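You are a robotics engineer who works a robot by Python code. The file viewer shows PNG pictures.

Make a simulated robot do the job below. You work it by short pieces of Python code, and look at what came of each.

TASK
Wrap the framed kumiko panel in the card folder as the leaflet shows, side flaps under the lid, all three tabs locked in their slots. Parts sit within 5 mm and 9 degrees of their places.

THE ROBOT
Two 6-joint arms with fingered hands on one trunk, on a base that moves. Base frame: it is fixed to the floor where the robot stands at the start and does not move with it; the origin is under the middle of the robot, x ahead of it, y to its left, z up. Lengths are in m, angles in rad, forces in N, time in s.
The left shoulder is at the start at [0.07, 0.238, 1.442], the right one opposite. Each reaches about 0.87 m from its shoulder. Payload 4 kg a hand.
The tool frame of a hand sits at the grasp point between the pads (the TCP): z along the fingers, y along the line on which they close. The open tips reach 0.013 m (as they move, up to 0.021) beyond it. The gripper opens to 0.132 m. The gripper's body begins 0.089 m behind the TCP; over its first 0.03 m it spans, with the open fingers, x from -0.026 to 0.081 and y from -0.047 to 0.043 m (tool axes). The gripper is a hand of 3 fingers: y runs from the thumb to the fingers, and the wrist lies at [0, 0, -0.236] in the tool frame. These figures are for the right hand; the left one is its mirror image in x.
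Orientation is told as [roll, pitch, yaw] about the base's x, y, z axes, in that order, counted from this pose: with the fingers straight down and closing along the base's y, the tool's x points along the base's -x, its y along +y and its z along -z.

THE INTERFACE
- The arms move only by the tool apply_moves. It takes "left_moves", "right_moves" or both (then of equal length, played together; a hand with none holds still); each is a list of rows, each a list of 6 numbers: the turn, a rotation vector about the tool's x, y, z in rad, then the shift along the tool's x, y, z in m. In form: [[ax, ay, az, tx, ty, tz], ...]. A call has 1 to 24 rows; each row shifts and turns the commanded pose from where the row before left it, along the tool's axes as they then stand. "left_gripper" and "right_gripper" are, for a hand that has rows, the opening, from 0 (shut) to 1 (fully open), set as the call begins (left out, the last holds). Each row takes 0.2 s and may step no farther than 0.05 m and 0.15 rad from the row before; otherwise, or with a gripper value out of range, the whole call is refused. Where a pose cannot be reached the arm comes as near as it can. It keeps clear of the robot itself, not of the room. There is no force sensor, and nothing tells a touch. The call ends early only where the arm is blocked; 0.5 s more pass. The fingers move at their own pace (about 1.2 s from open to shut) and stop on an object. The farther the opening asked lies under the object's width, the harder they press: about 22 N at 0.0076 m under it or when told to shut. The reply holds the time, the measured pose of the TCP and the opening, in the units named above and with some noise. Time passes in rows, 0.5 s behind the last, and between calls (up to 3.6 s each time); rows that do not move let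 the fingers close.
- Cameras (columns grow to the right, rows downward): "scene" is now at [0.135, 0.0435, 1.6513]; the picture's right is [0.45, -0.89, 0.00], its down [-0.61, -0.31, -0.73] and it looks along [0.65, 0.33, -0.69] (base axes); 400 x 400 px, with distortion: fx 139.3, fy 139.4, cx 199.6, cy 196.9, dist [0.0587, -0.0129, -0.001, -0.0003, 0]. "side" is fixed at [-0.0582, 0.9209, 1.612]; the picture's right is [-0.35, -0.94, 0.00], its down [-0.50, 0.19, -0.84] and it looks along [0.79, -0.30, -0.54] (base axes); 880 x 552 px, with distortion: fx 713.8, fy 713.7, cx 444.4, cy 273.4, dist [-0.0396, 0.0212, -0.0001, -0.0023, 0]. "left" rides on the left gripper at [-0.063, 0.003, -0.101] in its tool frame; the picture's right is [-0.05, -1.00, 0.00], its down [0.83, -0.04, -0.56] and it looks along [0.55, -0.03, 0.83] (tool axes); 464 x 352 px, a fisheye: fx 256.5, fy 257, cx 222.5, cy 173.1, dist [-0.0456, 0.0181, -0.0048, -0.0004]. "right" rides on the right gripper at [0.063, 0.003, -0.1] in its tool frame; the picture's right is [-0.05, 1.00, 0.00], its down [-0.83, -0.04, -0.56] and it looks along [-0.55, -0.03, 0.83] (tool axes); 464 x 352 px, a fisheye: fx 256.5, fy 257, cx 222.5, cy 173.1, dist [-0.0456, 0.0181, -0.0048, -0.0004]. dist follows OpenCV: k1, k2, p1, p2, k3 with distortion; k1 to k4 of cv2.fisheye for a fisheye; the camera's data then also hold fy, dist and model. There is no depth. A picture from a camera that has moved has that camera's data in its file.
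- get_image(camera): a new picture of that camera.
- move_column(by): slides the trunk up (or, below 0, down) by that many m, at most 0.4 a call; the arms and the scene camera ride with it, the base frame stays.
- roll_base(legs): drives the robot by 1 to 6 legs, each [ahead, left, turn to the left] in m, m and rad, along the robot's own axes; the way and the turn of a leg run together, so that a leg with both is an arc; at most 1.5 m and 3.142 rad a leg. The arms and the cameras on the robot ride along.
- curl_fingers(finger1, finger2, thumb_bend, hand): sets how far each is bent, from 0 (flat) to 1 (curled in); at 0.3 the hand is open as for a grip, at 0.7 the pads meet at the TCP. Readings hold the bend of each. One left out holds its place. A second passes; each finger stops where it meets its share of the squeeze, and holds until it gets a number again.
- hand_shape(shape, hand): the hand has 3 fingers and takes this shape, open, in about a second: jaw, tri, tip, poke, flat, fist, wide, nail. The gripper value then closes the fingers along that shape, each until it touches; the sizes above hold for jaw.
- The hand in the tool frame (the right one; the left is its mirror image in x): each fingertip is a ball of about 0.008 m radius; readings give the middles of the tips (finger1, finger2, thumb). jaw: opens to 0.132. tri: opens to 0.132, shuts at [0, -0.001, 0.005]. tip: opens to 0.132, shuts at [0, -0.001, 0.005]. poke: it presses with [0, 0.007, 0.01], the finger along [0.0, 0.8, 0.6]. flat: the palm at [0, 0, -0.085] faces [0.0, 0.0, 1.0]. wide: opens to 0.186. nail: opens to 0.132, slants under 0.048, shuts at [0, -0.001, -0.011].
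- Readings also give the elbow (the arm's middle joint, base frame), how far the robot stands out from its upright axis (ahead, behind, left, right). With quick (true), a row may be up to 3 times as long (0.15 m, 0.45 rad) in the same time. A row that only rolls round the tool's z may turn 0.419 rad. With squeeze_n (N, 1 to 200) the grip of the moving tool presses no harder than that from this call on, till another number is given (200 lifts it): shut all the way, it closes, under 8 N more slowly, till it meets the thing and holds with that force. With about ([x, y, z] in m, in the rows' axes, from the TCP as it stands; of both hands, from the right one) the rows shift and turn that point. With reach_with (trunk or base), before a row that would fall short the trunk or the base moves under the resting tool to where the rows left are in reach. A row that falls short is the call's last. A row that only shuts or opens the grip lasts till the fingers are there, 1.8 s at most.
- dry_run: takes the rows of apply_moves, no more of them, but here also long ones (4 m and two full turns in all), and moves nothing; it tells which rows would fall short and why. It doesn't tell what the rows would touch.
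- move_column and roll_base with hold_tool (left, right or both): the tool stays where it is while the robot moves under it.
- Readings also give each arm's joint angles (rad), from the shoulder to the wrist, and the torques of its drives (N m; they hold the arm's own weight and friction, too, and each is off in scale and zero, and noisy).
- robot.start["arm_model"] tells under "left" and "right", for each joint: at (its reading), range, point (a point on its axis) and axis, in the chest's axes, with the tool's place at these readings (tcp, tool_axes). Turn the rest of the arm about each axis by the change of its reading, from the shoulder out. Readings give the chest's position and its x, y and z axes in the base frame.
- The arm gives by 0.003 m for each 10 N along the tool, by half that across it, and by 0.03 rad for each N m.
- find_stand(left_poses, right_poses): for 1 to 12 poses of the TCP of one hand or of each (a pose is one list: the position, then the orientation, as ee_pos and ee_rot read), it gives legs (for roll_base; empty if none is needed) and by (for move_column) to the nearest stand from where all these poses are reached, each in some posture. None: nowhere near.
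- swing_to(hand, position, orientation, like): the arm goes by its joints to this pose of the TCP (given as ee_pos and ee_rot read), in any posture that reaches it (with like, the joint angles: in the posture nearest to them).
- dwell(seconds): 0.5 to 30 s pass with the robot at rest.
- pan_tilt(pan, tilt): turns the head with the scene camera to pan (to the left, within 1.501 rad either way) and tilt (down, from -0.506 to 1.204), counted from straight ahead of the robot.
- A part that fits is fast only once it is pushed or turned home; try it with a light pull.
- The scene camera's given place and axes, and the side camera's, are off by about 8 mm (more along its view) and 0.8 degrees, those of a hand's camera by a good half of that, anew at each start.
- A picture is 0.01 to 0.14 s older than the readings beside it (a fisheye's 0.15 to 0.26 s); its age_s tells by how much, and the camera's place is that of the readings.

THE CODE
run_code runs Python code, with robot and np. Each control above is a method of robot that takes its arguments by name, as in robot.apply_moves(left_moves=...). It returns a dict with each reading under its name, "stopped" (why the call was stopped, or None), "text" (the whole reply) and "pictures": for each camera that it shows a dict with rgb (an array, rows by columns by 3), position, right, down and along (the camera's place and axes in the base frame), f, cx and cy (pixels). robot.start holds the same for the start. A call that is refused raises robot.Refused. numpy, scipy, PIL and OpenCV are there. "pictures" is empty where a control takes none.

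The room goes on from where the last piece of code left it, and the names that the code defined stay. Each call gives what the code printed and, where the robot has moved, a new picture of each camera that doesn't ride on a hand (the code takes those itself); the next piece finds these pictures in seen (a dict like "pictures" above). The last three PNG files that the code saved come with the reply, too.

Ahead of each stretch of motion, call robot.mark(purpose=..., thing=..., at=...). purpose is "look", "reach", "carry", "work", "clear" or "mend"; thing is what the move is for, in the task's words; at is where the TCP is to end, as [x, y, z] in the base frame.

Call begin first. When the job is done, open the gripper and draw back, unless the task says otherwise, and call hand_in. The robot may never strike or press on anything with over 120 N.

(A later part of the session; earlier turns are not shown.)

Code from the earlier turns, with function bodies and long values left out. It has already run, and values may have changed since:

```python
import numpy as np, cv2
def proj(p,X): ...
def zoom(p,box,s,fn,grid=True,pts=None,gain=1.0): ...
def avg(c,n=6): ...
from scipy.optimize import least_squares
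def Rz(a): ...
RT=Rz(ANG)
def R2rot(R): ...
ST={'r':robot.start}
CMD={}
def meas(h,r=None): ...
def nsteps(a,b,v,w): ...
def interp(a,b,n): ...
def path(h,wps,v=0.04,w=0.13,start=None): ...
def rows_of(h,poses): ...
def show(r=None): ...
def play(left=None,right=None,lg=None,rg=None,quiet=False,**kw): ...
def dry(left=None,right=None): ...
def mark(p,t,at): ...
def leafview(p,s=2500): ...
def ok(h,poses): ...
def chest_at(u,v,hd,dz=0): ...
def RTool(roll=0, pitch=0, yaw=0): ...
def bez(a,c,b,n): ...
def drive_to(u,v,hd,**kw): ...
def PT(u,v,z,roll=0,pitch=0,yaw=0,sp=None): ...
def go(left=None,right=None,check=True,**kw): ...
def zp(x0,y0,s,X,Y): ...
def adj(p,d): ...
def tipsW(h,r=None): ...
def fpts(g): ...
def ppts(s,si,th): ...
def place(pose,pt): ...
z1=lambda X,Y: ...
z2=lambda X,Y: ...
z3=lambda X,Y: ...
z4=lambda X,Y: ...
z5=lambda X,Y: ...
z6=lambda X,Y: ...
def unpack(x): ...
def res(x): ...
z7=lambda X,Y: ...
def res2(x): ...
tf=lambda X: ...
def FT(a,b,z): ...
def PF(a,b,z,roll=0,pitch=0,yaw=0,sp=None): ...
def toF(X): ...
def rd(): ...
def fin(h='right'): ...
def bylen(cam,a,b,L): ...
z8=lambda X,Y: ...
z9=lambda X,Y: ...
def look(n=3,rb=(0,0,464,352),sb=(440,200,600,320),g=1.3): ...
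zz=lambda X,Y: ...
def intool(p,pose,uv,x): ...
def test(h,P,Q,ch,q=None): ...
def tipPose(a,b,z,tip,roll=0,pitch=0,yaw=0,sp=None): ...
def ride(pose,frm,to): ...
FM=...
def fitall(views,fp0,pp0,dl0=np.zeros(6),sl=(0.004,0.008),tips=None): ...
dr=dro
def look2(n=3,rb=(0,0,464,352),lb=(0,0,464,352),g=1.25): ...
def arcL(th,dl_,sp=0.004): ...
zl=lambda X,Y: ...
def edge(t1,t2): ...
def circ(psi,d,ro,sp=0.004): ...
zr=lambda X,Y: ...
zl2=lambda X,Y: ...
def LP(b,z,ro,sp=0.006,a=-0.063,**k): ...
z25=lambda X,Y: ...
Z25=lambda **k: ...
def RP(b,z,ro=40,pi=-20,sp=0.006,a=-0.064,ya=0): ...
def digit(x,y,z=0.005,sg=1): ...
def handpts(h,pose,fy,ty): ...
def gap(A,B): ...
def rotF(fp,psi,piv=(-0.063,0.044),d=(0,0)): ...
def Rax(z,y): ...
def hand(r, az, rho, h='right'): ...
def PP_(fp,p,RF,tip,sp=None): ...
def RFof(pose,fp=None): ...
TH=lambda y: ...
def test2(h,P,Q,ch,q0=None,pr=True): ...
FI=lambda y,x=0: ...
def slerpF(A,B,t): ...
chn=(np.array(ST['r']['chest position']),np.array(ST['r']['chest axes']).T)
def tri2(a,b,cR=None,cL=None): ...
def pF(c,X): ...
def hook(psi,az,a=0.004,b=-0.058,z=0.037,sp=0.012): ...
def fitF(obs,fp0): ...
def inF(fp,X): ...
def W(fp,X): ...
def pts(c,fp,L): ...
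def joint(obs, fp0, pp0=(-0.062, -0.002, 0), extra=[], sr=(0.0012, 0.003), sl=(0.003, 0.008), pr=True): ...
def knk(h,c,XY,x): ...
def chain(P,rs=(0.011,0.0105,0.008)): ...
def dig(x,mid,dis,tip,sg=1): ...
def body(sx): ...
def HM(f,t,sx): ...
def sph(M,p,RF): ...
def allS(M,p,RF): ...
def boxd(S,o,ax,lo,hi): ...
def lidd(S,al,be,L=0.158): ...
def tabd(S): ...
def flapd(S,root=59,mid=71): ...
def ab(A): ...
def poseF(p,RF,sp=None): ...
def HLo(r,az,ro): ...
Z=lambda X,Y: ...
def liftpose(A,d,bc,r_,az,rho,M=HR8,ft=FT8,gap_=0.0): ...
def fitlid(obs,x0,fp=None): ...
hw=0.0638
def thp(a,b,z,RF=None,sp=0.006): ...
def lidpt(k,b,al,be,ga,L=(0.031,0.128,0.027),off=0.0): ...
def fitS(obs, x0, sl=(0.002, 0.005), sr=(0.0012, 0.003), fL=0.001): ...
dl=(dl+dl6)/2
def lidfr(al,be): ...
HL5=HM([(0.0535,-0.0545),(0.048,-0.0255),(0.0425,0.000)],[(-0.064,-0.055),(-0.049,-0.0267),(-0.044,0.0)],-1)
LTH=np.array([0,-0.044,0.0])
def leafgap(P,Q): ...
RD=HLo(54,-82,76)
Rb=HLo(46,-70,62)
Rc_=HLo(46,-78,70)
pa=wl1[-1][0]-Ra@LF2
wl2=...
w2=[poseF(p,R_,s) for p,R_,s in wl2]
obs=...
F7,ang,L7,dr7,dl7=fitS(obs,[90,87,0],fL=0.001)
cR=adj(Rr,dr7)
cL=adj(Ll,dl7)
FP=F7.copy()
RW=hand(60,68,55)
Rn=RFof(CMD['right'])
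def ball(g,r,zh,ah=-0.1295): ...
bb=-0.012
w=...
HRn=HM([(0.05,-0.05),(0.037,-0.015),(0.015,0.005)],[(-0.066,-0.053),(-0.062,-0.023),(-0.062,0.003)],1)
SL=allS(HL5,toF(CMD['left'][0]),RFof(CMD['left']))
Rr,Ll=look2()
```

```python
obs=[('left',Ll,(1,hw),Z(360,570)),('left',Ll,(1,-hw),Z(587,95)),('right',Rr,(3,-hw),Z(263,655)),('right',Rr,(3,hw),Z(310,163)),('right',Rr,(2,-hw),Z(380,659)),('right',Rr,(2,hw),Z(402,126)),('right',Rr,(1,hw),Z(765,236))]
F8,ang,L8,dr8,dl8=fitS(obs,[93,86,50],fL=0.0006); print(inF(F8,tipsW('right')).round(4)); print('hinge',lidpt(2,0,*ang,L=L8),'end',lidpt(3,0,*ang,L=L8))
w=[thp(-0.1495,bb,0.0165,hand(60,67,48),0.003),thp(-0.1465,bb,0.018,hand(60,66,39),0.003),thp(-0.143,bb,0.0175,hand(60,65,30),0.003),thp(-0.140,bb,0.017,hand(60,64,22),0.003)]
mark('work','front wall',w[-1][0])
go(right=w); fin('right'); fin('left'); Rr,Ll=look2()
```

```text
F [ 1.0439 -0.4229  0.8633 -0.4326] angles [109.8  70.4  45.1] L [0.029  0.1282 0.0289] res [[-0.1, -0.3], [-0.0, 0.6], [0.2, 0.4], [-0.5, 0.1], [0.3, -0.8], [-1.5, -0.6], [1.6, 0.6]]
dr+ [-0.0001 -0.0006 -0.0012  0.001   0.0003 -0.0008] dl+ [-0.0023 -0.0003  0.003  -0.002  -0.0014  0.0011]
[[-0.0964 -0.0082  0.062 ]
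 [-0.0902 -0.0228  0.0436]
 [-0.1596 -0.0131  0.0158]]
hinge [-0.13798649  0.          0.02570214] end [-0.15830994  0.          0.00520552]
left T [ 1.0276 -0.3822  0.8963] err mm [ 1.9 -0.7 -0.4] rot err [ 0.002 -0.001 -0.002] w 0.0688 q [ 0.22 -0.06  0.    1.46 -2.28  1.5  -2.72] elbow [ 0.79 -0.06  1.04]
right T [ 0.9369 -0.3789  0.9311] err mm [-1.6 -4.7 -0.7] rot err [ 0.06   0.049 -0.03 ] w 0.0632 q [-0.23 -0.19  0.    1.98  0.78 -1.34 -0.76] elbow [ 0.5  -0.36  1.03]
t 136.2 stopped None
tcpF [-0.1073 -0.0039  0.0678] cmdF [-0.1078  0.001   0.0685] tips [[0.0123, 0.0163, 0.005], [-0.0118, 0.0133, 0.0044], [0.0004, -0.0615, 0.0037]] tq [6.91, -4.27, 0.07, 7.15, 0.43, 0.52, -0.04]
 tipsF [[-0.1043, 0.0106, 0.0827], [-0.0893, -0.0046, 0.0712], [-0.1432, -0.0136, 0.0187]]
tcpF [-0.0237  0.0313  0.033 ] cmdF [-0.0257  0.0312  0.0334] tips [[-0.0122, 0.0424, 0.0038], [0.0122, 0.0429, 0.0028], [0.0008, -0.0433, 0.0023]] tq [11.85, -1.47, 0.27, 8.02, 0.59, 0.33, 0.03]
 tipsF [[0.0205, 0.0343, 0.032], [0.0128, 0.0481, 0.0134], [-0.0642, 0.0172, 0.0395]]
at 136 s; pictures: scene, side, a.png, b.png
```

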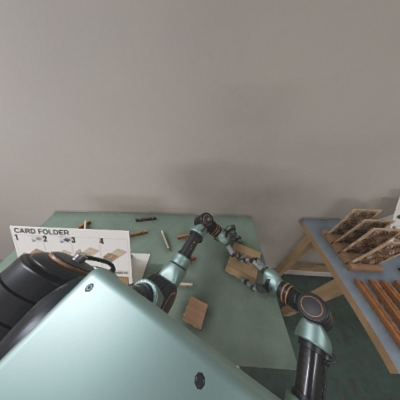

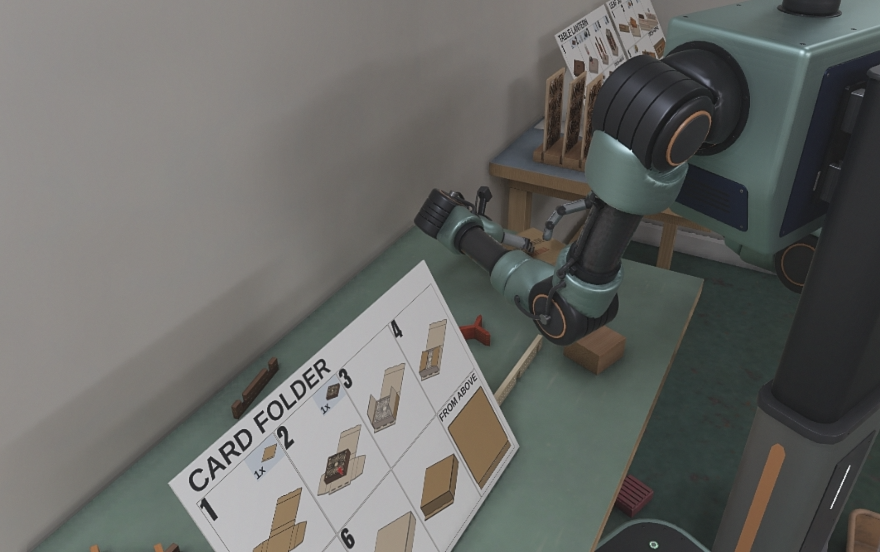

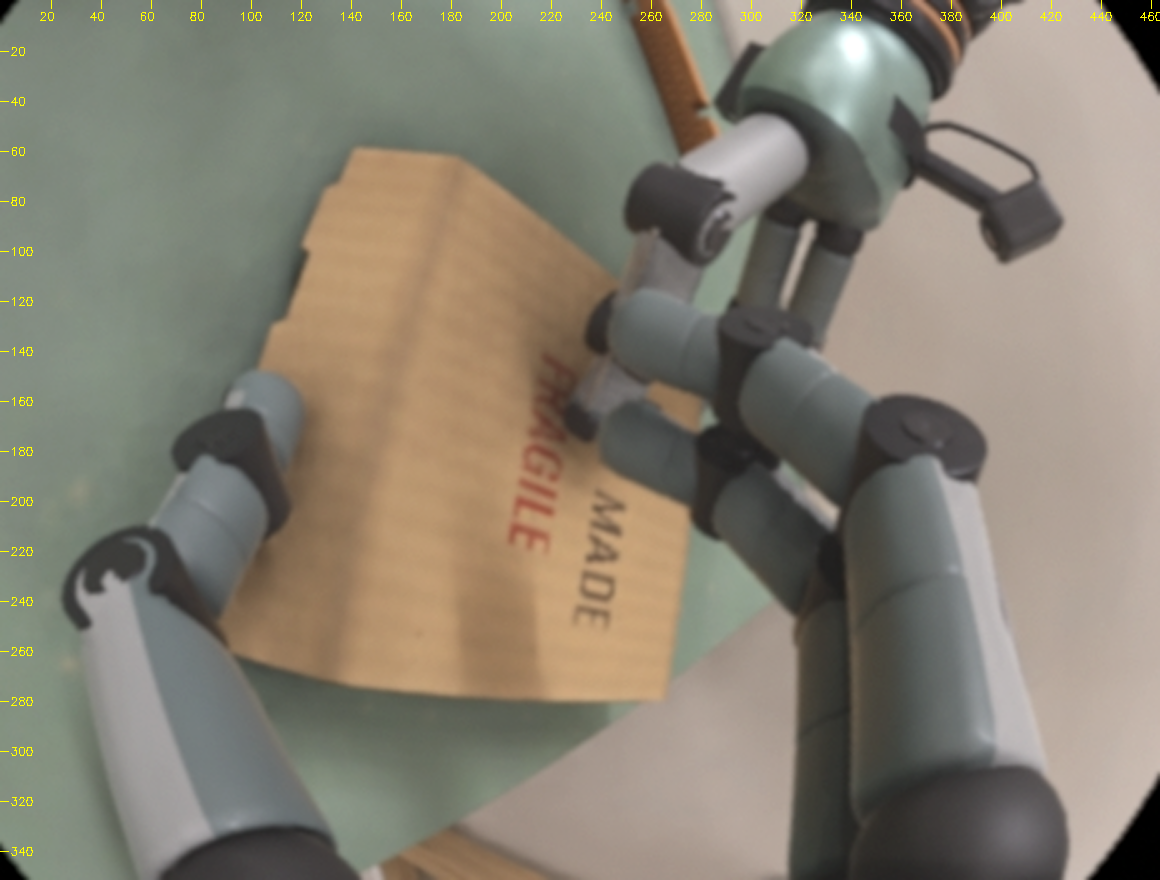

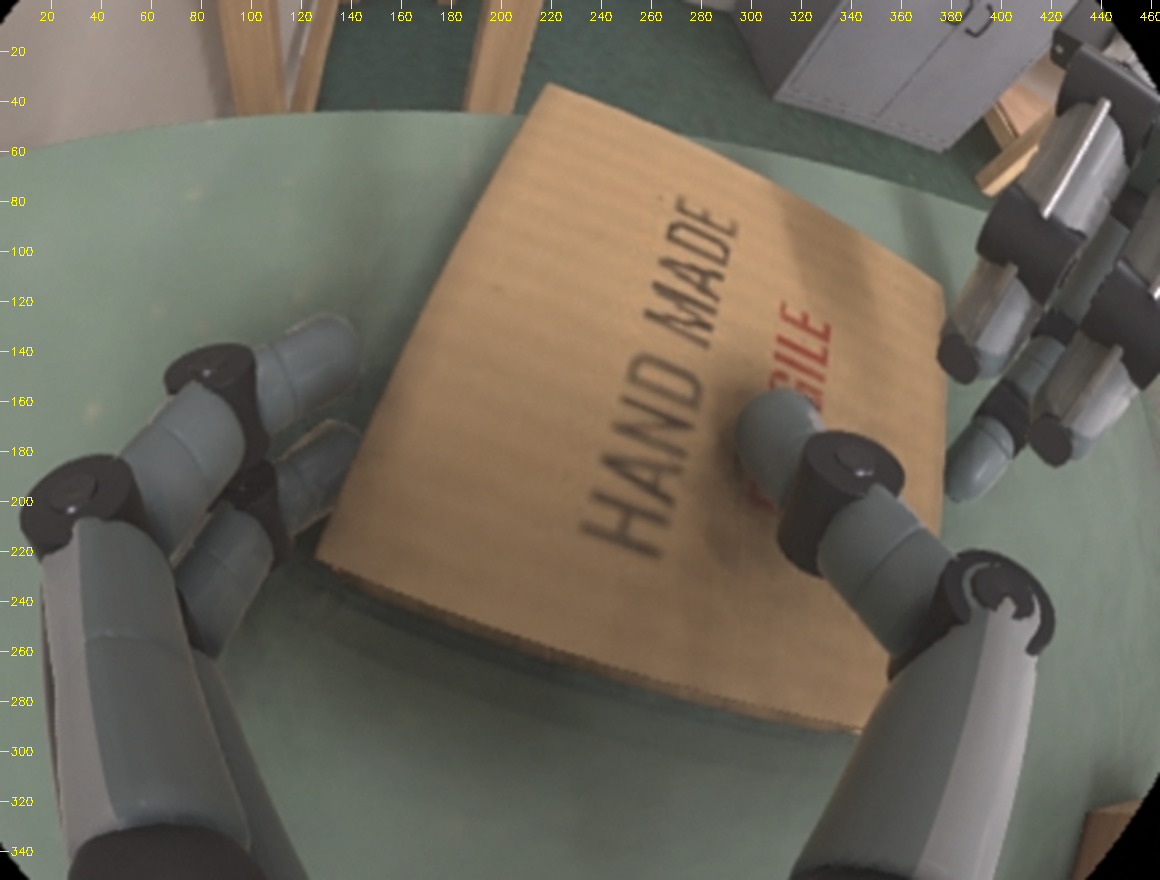

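```python
Ll=avg('left',6); Rr=avg('right',6); print(ST['r']['text'][:300])
zoom(Ll,(95,160,225,280),8,'a.png',gain=2.0); zoom(Rr,(60,40,290,300),4,'b.png',gain=1.3)
S=avg('scene',8); zoom(S,(215,235,285,305),14,'c.png',gain=1.4)
obs=[('left',Ll,(1,hw),Z(316,555)),('left',Ll,(1,-hw),Z(548,83)),('right',Rr,(3,hw),Z(355,148)),('right',Rr,(2,-hw),Z(335,684)),('right',Rr,(2,hw),Z(455,156)),('right',Rr,(1,-hw),Z(665,700)),('left',Ll,(2,-hw),Z(942,285))]
F8,ang,L8,dr8,dl8=fitS(obs,[92,86,50],fL=0.0006); print('hinge',lidpt(2,0,*ang,L=L8),'end',lidpt(3,0,*ang,L=L8))
for k in (1,2,3):
    for b_ in (hw,-hw): print(k,b_,toF(W(F8,lidpt(k,b_,*ang,L=L8))).round(4))
```

```text
time: 136.2
left_ee_pos: [1.0296, 0.3767, 0.8963]
left_ee_rot: [-0.32, -0.901, -0.743]
left_width: 0.0688
left_shape: nail
left_bend: [0.5, 0.49, 0.46]
left_fingertips: [[-0.0122, 0.0424, 0.0038], [0.0122, 0.0429, 0.0028], [0.0008, -0.0433, 0.0023]]
left_joint angles: [0.215, -0.065, 0.0, 1.459, -2.
F [ 1.0476 -0.4229  0.8633 -0.4048] angles [96.2 83.5 46. ] L [0.0291 0.1282 0.0286] res [[0.2, -0.3], [-1.0, 0.6], [-0.7, 0.1], [-1.5, 0.1], [1.6, 0.5], [1.0, -0.8], [0.8, -0.1]]
dr+ [-0.0004 -0.0003 -0.0005  0.0002  0.0008  0.0002] dl+ [-0.002  -0.0006  0.0007 -0.0008  0.0007 -0.0025]
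hinge [-0.13136395  0.          0.02819125] end [-0.15129263  0.          0.00771602]
1 0.0638 [0.0064 0.0666 0.0276]
1 -0.0638 [ 0.0105 -0.0609  0.0276]
2 0.0638 [-0.1217  0.0625  0.0282]
2 -0.0638 [-0.1177 -0.065   0.0282]
3 0.0638 [-0.1416  0.0619  0.0077]
3 -0.0638 [-0.1376 -0.0656  0.0077]
at 136 s; pictures: a.png, b.png, c.png
```

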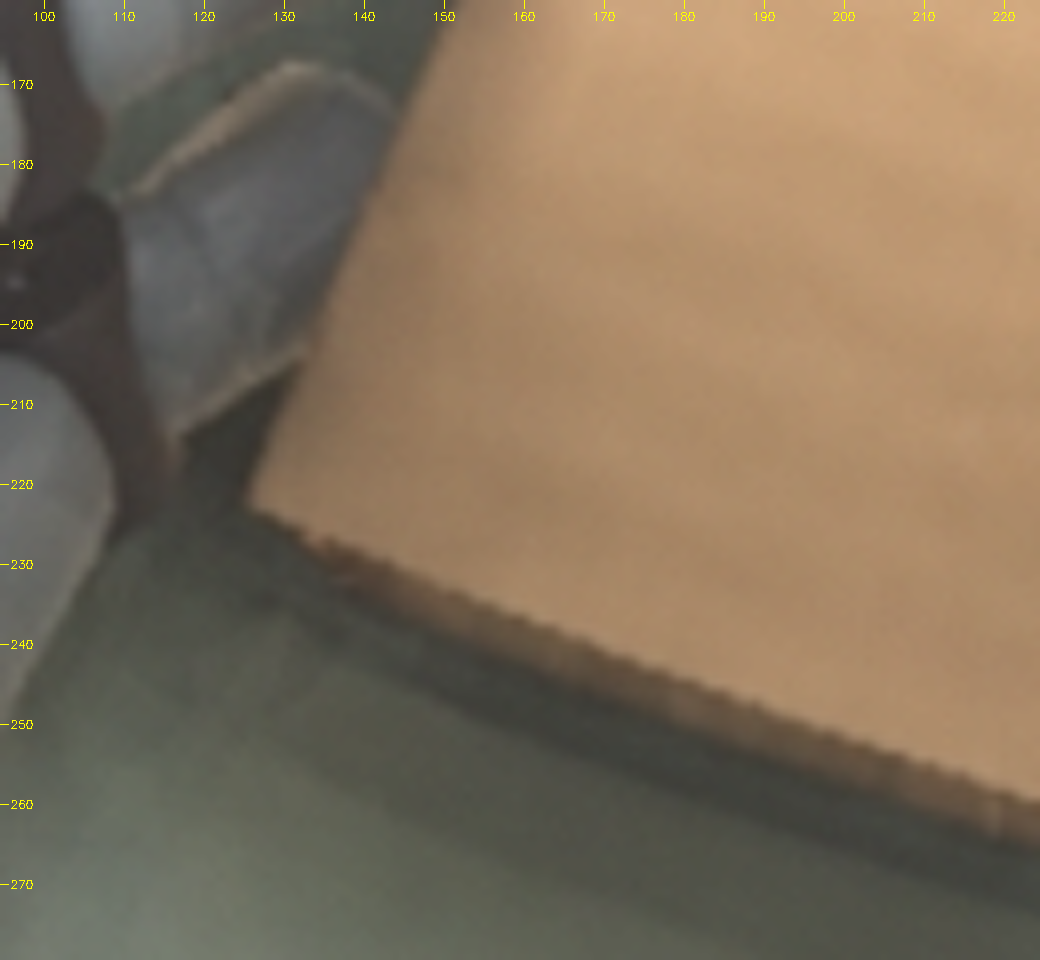

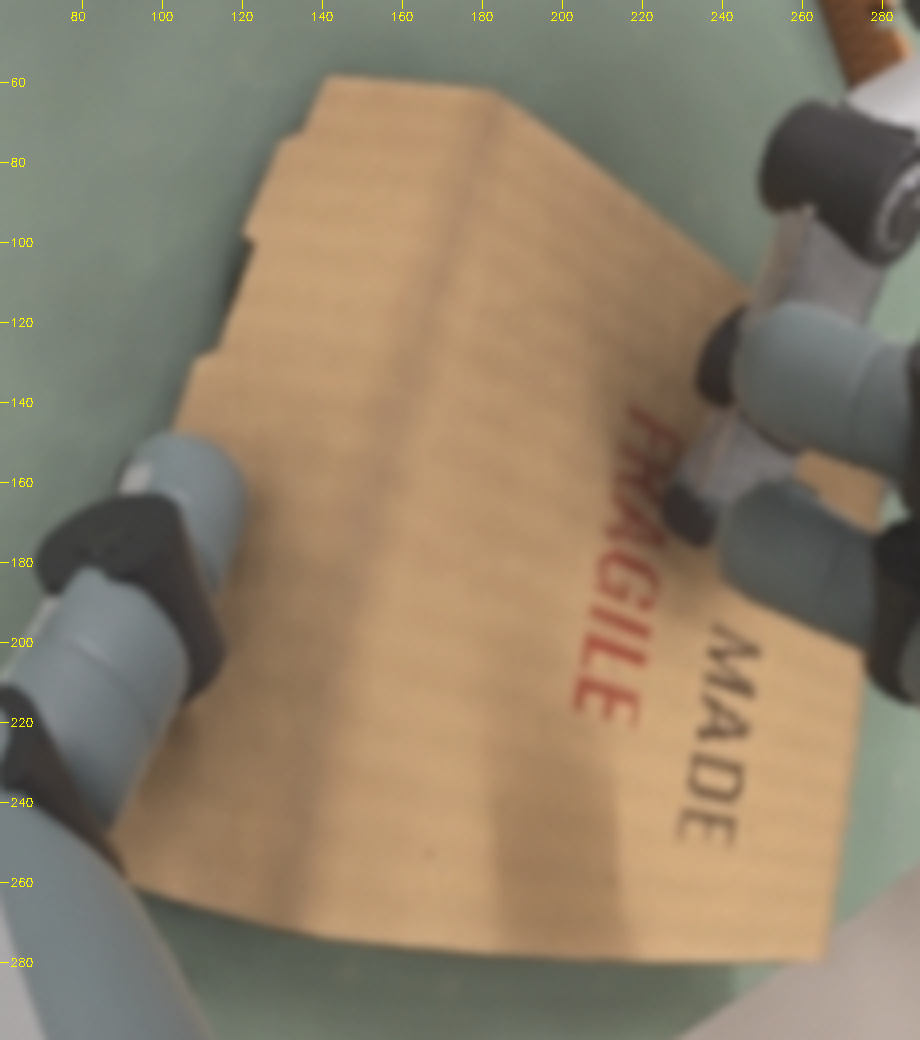

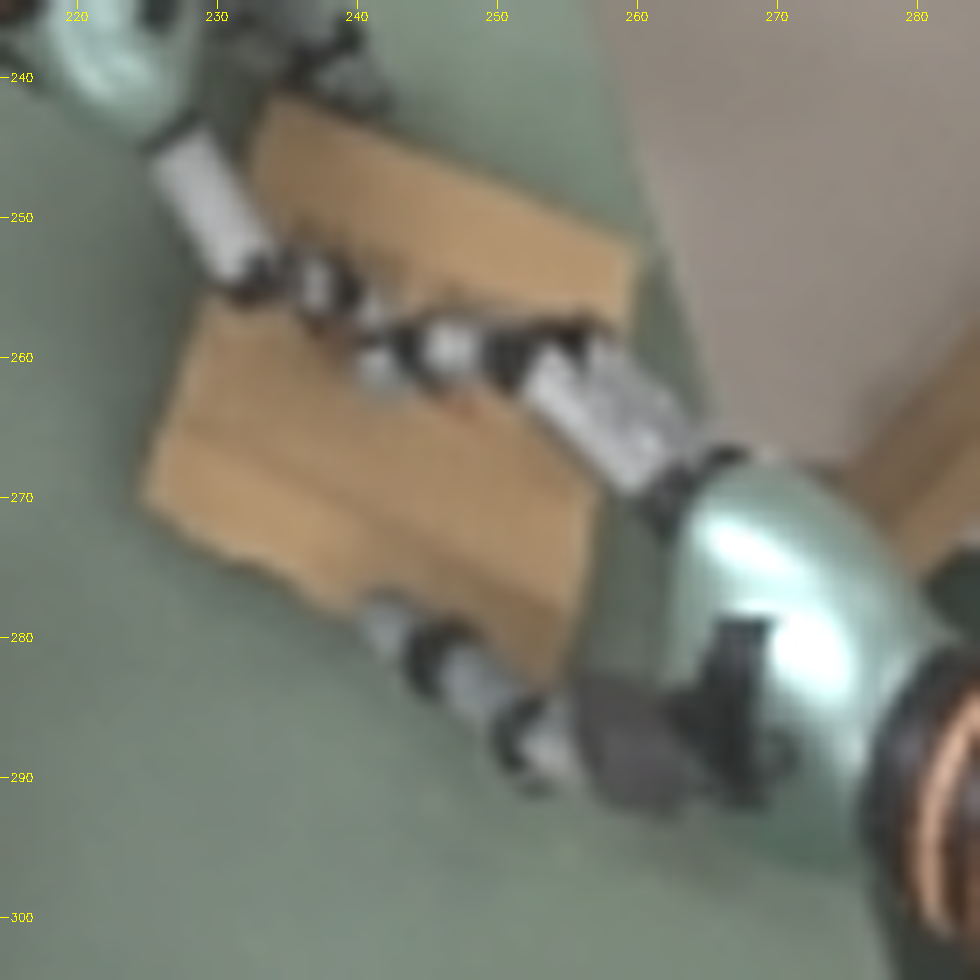

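```python
LF2n=np.array([0.012,0.0425,0.003]); LTHn=np.array([0.0005,-0.0435,0.002])
pc=toF(CMD['left'][0]); Rl=RFof(CMD['left']); print('now',pc+Rl@LF2n,pc+Rl@LTHn)
for ro in (82,84,86):
    R_=HLo(54,-82,ro); p=np.array([0.0105,0.041,0.0245])-R_@LF2n; print(ro,(p+R_@LTHn).round(4),(p+R_@(LF2n-[0.024,0,0])).round(4),leafgap(*poseF(p,R_)))
RW2=hand(64,76,24)
for a_ in (-0.14,-0.128): test2('right',*thp(a_,-0.015,0.02,RW2)[:2],chn)
```

```text
now [0.01044007 0.04764029 0.01388713] [-0.06633594  0.01705837  0.04033408]
82 [-0.0705  0.0166  0.044 ] [0.0158 0.0276 0.0437] leaf 0.086 elbow [ 0.79 -0.07  1.04] j [ 0.22 -0.07  0.    1.46 -2.27  1.53 -2.82]
84 [-0.0714  0.0182  0.0416] [0.0149 0.0275 0.0438] leaf 0.085 elbow [ 0.79 -0.06  1.04] j [ 0.22 -0.06  0.    1.46 -2.27  1.53 -2.86]
86 [-0.0723  0.0198  0.0392] [0.0141 0.0273 0.0439] leaf 0.085 elbow [ 0.79 -0.06  1.04] j [ 0.22 -0.06  0.    1.46 -2.27  1.52 -2.9 ]
r [-0.12 -0.11  0.    1.85  0.98 -1.44 -0.91] 0.0 elbT [ 0.52 -0.4   1.02] wrT [ 0.8  -0.54  1.04] wrR [ 0.375 -0.212 -0.3  ]
r [-0.08 -0.1   0.    1.81  0.98 -1.44 -0.91] 0.0 elbT [ 0.53 -0.41  1.02] wrT [ 0.81 -0.54  1.04] wrR [ 0.387 -0.212 -0.3  ]
at 136 s; pictures: none, as the robot has not moved
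```

```python
R_=HLo(54,-82,84); pl=poseF(np.array([0.0105,0.041,0.0245])-R_@LF2n,R_,0.003)
Ract=RFof(meas('right'))
w=[thp(-0.1425,-0.0135,0.0175,slerpF(Ract,RW2,0.4),0.003),thp(-0.142,-0.014,0.018,slerpF(Ract,RW2,0.7),0.003),thp(-0.1415,-0.0145,0.0185,RW2,0.003),thp(-0.1385,-0.015,0.0205,RW2,0.002),thp(-0.132,-0.015,0.0205,RW2,0.0025)]
mark('work','front wall',w[-1][0])
go(left=[pl],right=w); fin('right'); fin('left'); Rr,Ll=look2()
```

```text
left T [ 1.0235 -0.3831  0.9026] err mm [ 2.2 -0.3 -0.2] rot err [ 0.009 -0.001  0.002] w 0.0689 q [ 0.22 -0.07  0.    1.48 -2.29  1.53 -2.85] elbow [ 0.79 -0.06  1.04]
right T [ 0.9412 -0.383   0.9343] err mm [-2.  -5.6 -1.9] rot err [ 0.055  0.054 -0.025] w 0.0659 q [-0.1  -0.07  0.    1.82  1.02 -1.44 -0.84] elbow [ 0.52 -0.41  1.02]
t 138.2 stopped None
tcpF [-0.1017 -0.0059  0.071 ] cmdF [-0.1023  0.      0.0729] tips [[0.0123, 0.0163, 0.005], [-0.0118, 0.0133, 0.0044], [0.0001, -0.0642, 0.0031]] tq [10.31, -3.37, -0.01, 8.2, 0.83, 0.93, -0.08]
 tipsF [[-0.1015, 0.0076, 0.0871], [-0.0839, -0.0034, 0.0745], [-0.1369, -0.0195, 0.0189]]
tcpF [-0.027   0.0288  0.0393] cmdF [-0.0291  0.0282  0.0395] tips [[-0.0122, 0.0424, 0.0038], [0.0119, 0.0454, 0.0024], [0.0008, -0.0433, 0.0023]] tq [10.92, -1.79, 0.26, 7.91, 0.86, 0.7, 0.01]
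 tipsF [[0.0171, 0.0274, 0.0432], [0.0153, 0.0429, 0.0245], [-0.0692, 0.0187, 0.041]]
at 138 s; pictures: scene, side, a.png, b.png
```

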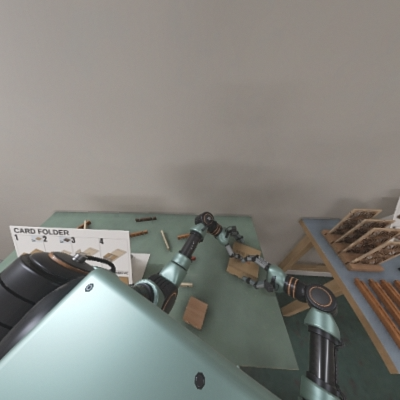

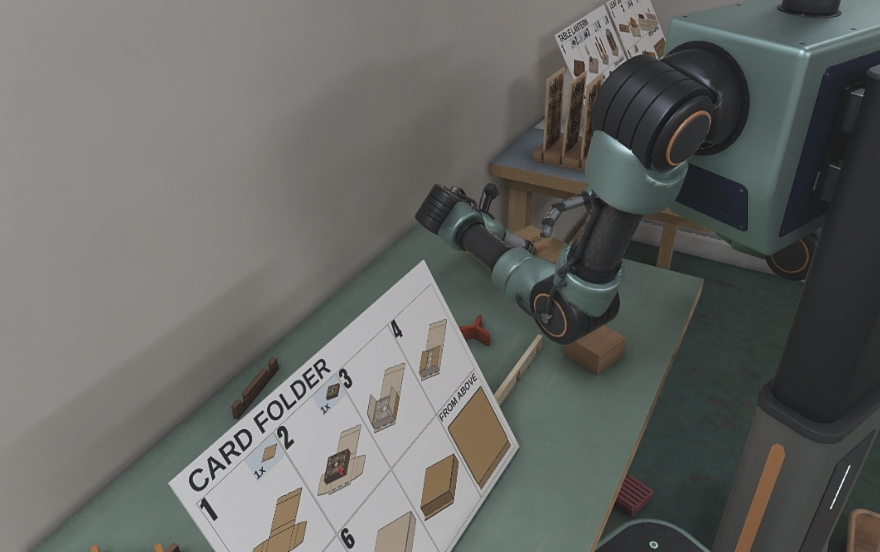

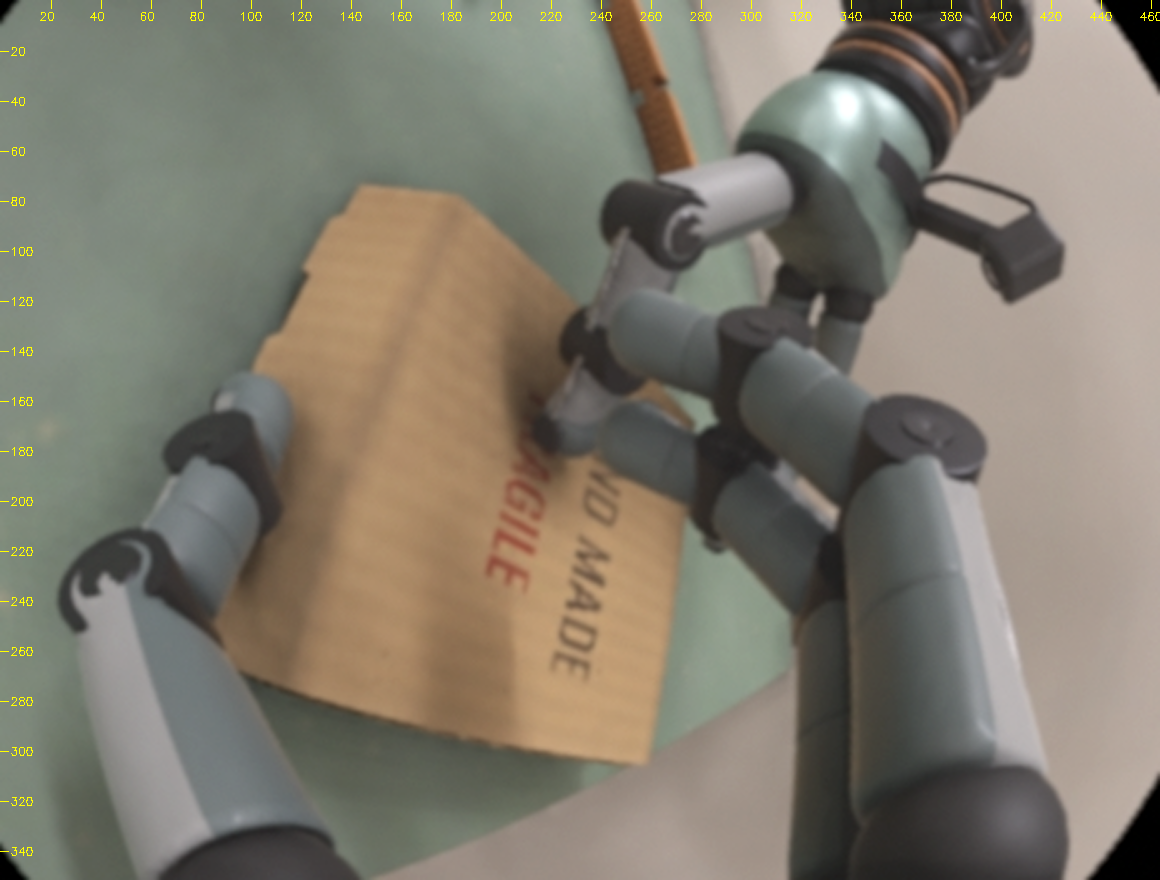

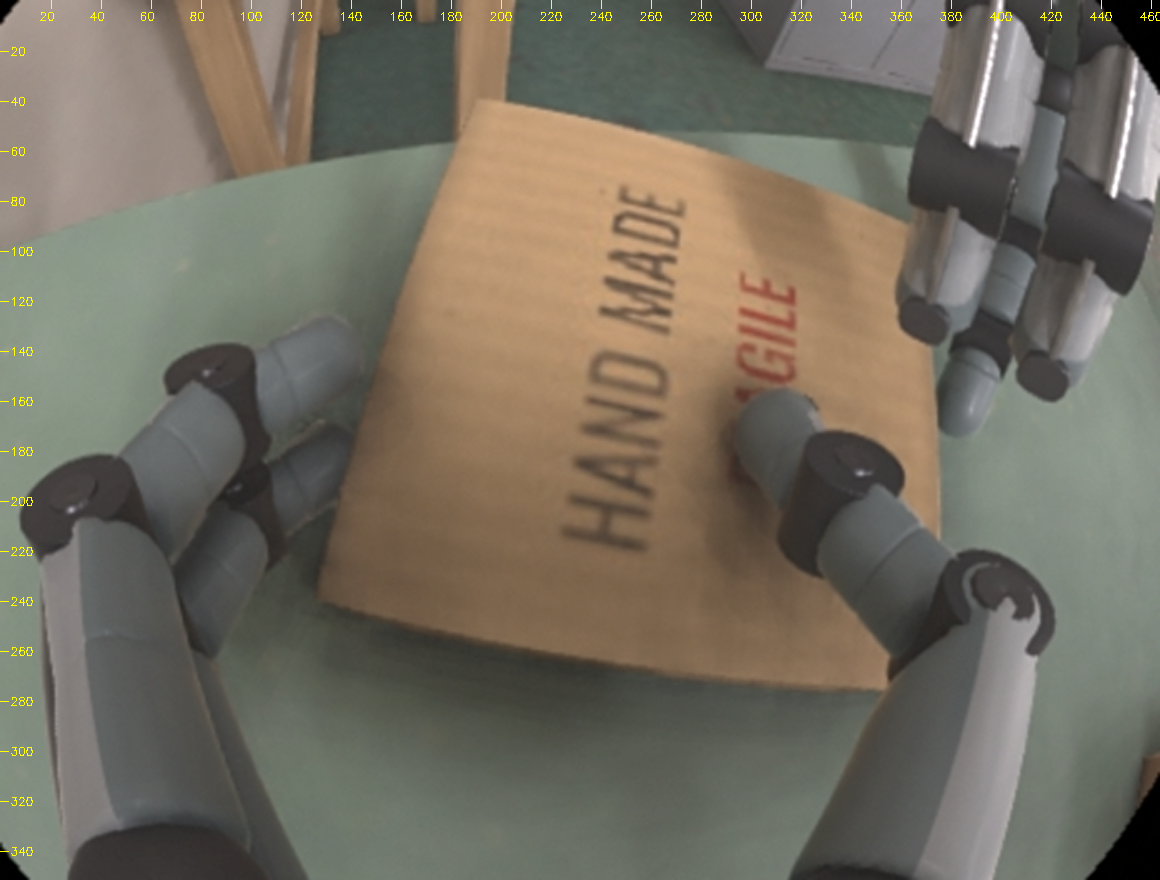

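```python
P_,Q_=meas('right'); CMD['right']=(P_+RT@np.array([0.001,0.001,-0.0012]),Q_); print(toF(CMD['right'][0]),RFof(CMD['right']).round(2))
Ll=avg('left',6); Rr=avg('right',6)
zoom(Rr,(60,50,290,320),4,'a.png',gain=1.3)
obs=[('left',Ll,(1,hw),Z(318,597)),('left',Ll,(1,-hw),Z(478,98)),('right',Rr,(3,hw),Z(362,185)),('right',Rr,(2,-hw),Z(290,693)),('right',Rr,(2,hw),Z(455,194)),('right',Rr,(1,-hw),Z(645,765))]
def fitLid2(obs,x0):
    # lid as a rigid plate: top crease at height 0.028, free yaw and place, lid slope th, wall angle ga
    def P(x,k,b):
        fp=np.r_[x[0],x[1],0.8633,x[2]]; return W(fp,lidpt(k,b,90,90-x[3],x[4]+x[3],L=(0.0293,0.1282,0.0287),off=0.0013))
    def f(x):
        d={'right':dr+x[5:11],'left':dl+x[11:17]}
        return np.r_[np.concatenate([(proj(adj(p,d[h_]),P(x,*X))[0]-uv)/0.8 for h_,p,X,uv in obs]),x[5:8]/0.001,x[8:11]/0.003,x[11:14]/0.002,x[14:17]/0.004]
    s=least_squares(f,np.r_[FP[0],FP[1],FP[3],x0,np.zeros(12)],x_scale=np.r_[[0.01]*3,5,5,[0.01]*12],loss='soft_l1',f_scale=2); x=s.x
    fp=np.r_[x[0],x[1],0.8633,x[2]]; sd=np.sqrt(np.diag(np.linalg.inv(s.jac.T@s.jac)))
    print('F',fp.round(4),'slope',x[3].round(1),'wall',x[4].round(1),'sd',sd[3:5].round(1),'res',s.fun[:2*len(obs)].round(1).reshape(-1,2).tolist()); return fp,x[3:5],dr+x[5:11]
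F9,a9,dr9=fitLid2(obs,[1,55]); print(inF(F9,tipsW('right')).round(4),inF(F9,tipsW('left')).round(4),'cam',inF(F9,adj(Rr,dr9)['position']).round(3))
```

```text
[-0.10121288 -0.00456549  0.0698    ] [[-0.8   0.56  0.21]
 [ 0.4   0.25  0.88]
 [ 0.44  0.79 -0.43]]
F [ 1.0472 -0.4225  0.8633 -0.3659] slope 0.8 wall 49.0 sd [0.4 2. ] res [[0.3, -0.2], [-0.6, 0.4], [-0.8, 0.2], [-0.6, 0.0], [2.2, 0.4], [-0.7, -0.8]]
[[-0.112   0.0124  0.0871]
 [-0.0952  0.0001  0.0745]
 [-0.1492 -0.0122  0.0189]] [[ 0.0076  0.0237  0.0432]
 [ 0.007   0.0393  0.0245]
 [-0.079   0.0212  0.041 ]] cam [-0.186 -0.059  0.141]
at 138 s; pictures: a.png
```

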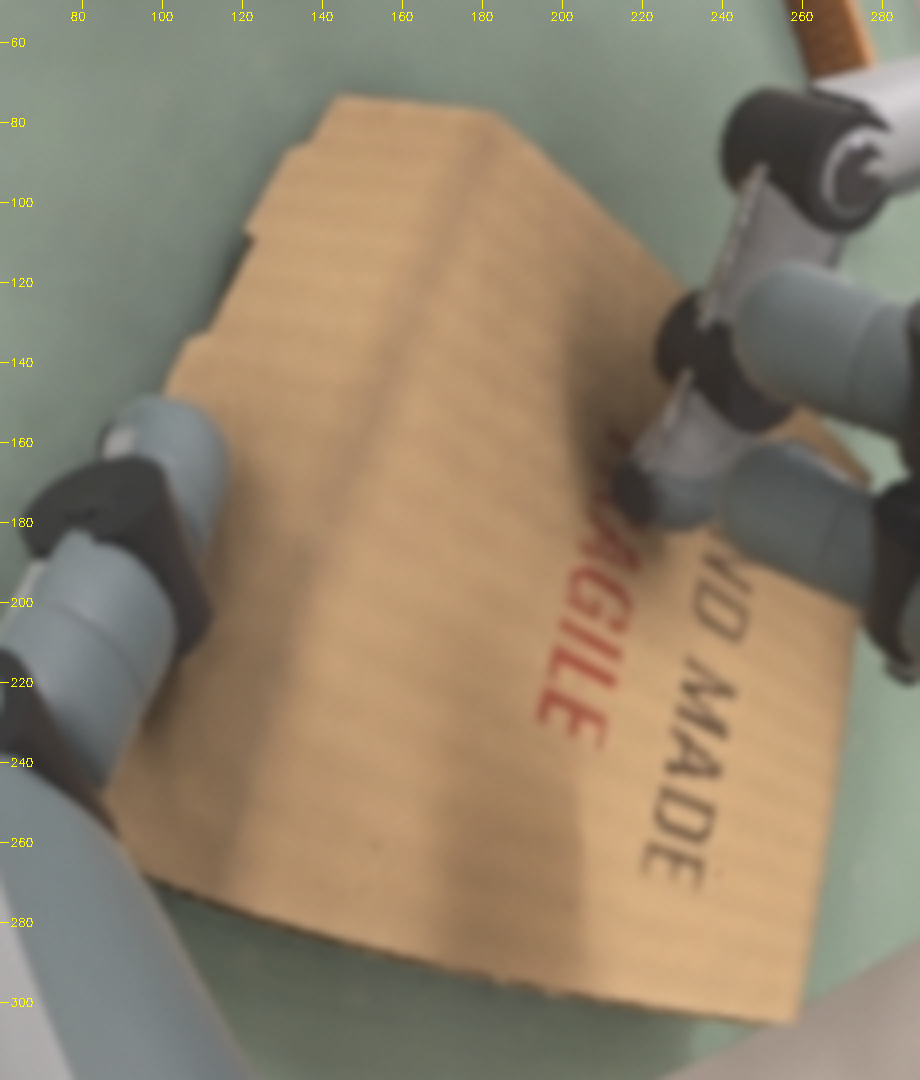

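```python
FP=F9.copy()
def sh(h,a,b,z,sp=0.002,rot=None):
    P,Q=CMD[h]; return (P+RT@Rz(FP[3])@np.array([a,b,z]),Q,sp)
mark('work','front wall',sh('right',0.009,0.002,0.003)[0])
go(right=[sh('right',0.004,0.001,0.002),sh('right',0.009,0.002,0.003)]); fin('right'); fin('left'); Rr,Ll=look2()
```

```text
left T [ 1.0245 -0.3835  0.9038] err mm [ 3.1 -0.7  1. ] rot err [ 0.006 -0.002  0.003] w 0.0679 q [ 0.22 -0.07  0.    1.48 -2.29  1.53 -2.86] elbow [ 0.79 -0.06  1.04]
right T [ 0.9495 -0.3831  0.9368] err mm [-1.8  0.2  0.7] rot err [-0.002  0.005  0.001] w 0.0671 q [-0.07 -0.08  0.    1.81  1.01 -1.44 -0.82] elbow [ 0.53 -0.42  1.02]
t 139.9 stopped None
tcpF [-0.1054  0.0018  0.0735] cmdF [-0.1036  0.0022  0.0728] tips [[0.0123, 0.0163, 0.005], [-0.0118, 0.0133, 0.0044], [-0.0003, -0.0662, 0.0021]] tq [11.71, -4.29, 0.05, 8.09, 0.74, 1.27, -0.15]
 tipsF [[-0.1041, 0.0153, 0.0895], [-0.0874, 0.003, 0.0769], [-0.1428, -0.011, 0.0203]]
tcpF [-0.0352  0.0282  0.0405] cmdF [-0.0384  0.0278  0.0395] tips [[-0.0122, 0.0424, 0.0038], [0.0121, 0.0415, 0.0021], [-0.0002, -0.0432, 0.0016]] tq [10.1, -2.78, 0.0, 7.83, 0.86, 1.0, -0.01]
 tipsF [[0.0087, 0.0237, 0.0445], [0.0041, 0.0391, 0.0261], [-0.0777, 0.021, 0.0433]]
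at 140 s; pictures: scene, side, a.png, b.png
```

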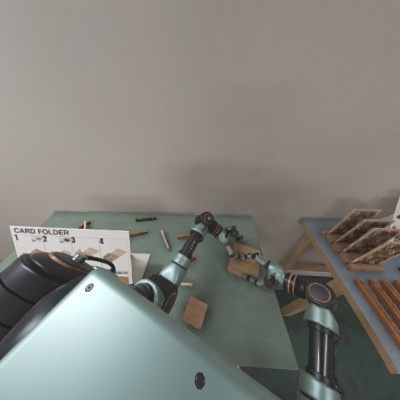

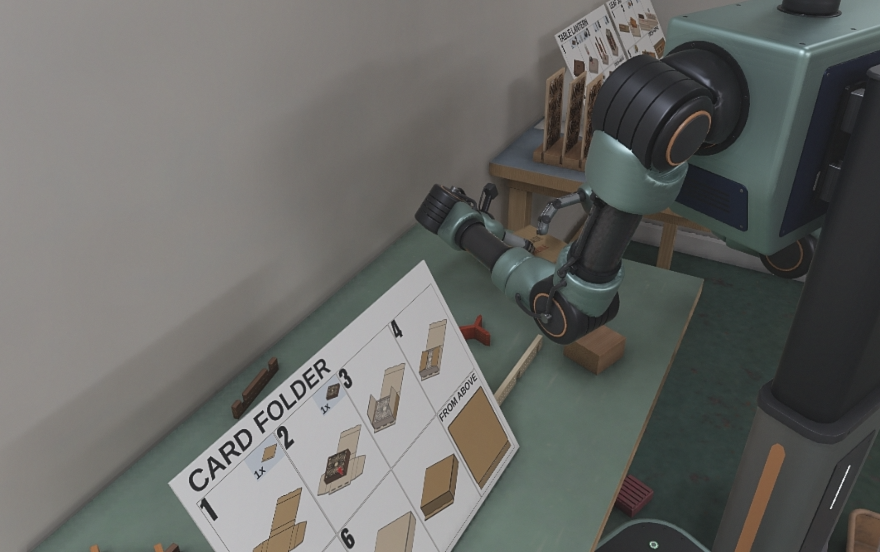

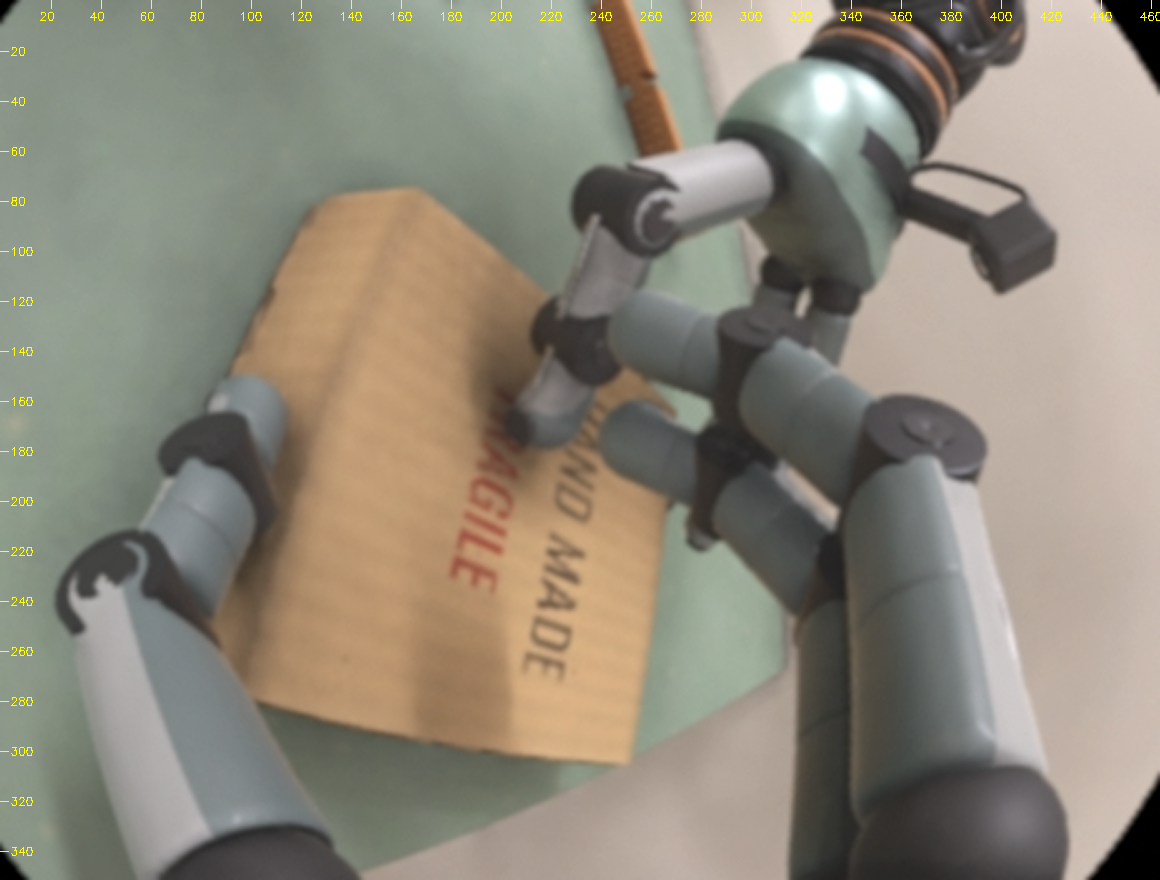

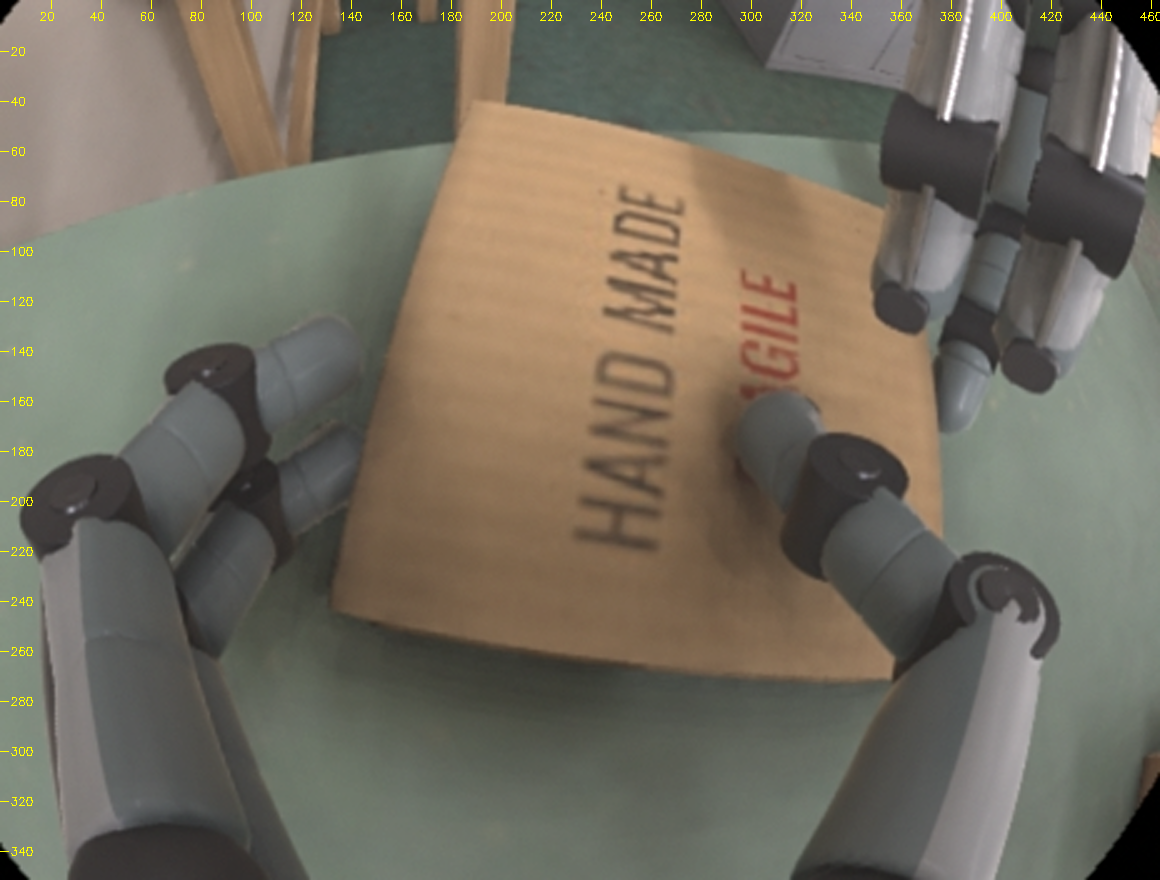

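```python
Ll=avg('left',6); Rr=avg('right',8)
obs=[('left',Ll,(1,hw),Z(331,607)),('left',Ll,(1,-hw),Z(473,100)),('right',Rr,(3,hw),Z(330,196)),('right',Rr,(2,-hw),Z(243,698)),('right',Rr,(2,hw),Z(414,187)),('right',Rr,(1,-hw),Z(629,764)),('right',Rr,(1,hw),Z(677,413))]
F10,a10,dr10=fitLid2(obs,[3,65]); print(inF(F10,tipsW('right')).round(4),inF(F10,tipsW('left')).round(4))
cR=adj(Rr,dr10)
L=[(-0.1415,b_,0) for b_ in (0.0638,0.04,0.02,0)]+[(-0.131,b_,0) for b_ in (0.052,0.028,0.012)]
zoom(Rr,(70,60,190,180),8,'a.png',gain=1.3); zoom(Rr,(70,60,190,180),8,'b.png',gain=1.3,pts=pts(cR,F10,L))
```

```text
F [ 1.0467 -0.4204  0.8633 -0.3374] slope -0.4 wall 62.4 sd [0.4 1.9] res [[0.2, -0.2], [-0.4, 0.4], [-1.4, 0.7], [-0.3, -0.2], [2.1, -0.2], [-0.2, -0.4], [-0.6, 0.3]]
[[-0.1025  0.0165  0.0895]
 [-0.0861  0.0038  0.0769]
 [-0.1418 -0.0087  0.0203]] [[ 0.0105  0.0217  0.0445]
 [ 0.0064  0.0372  0.0261]
 [-0.0759  0.0215  0.0433]]
at 140 s; pictures: a.png, b.png
```

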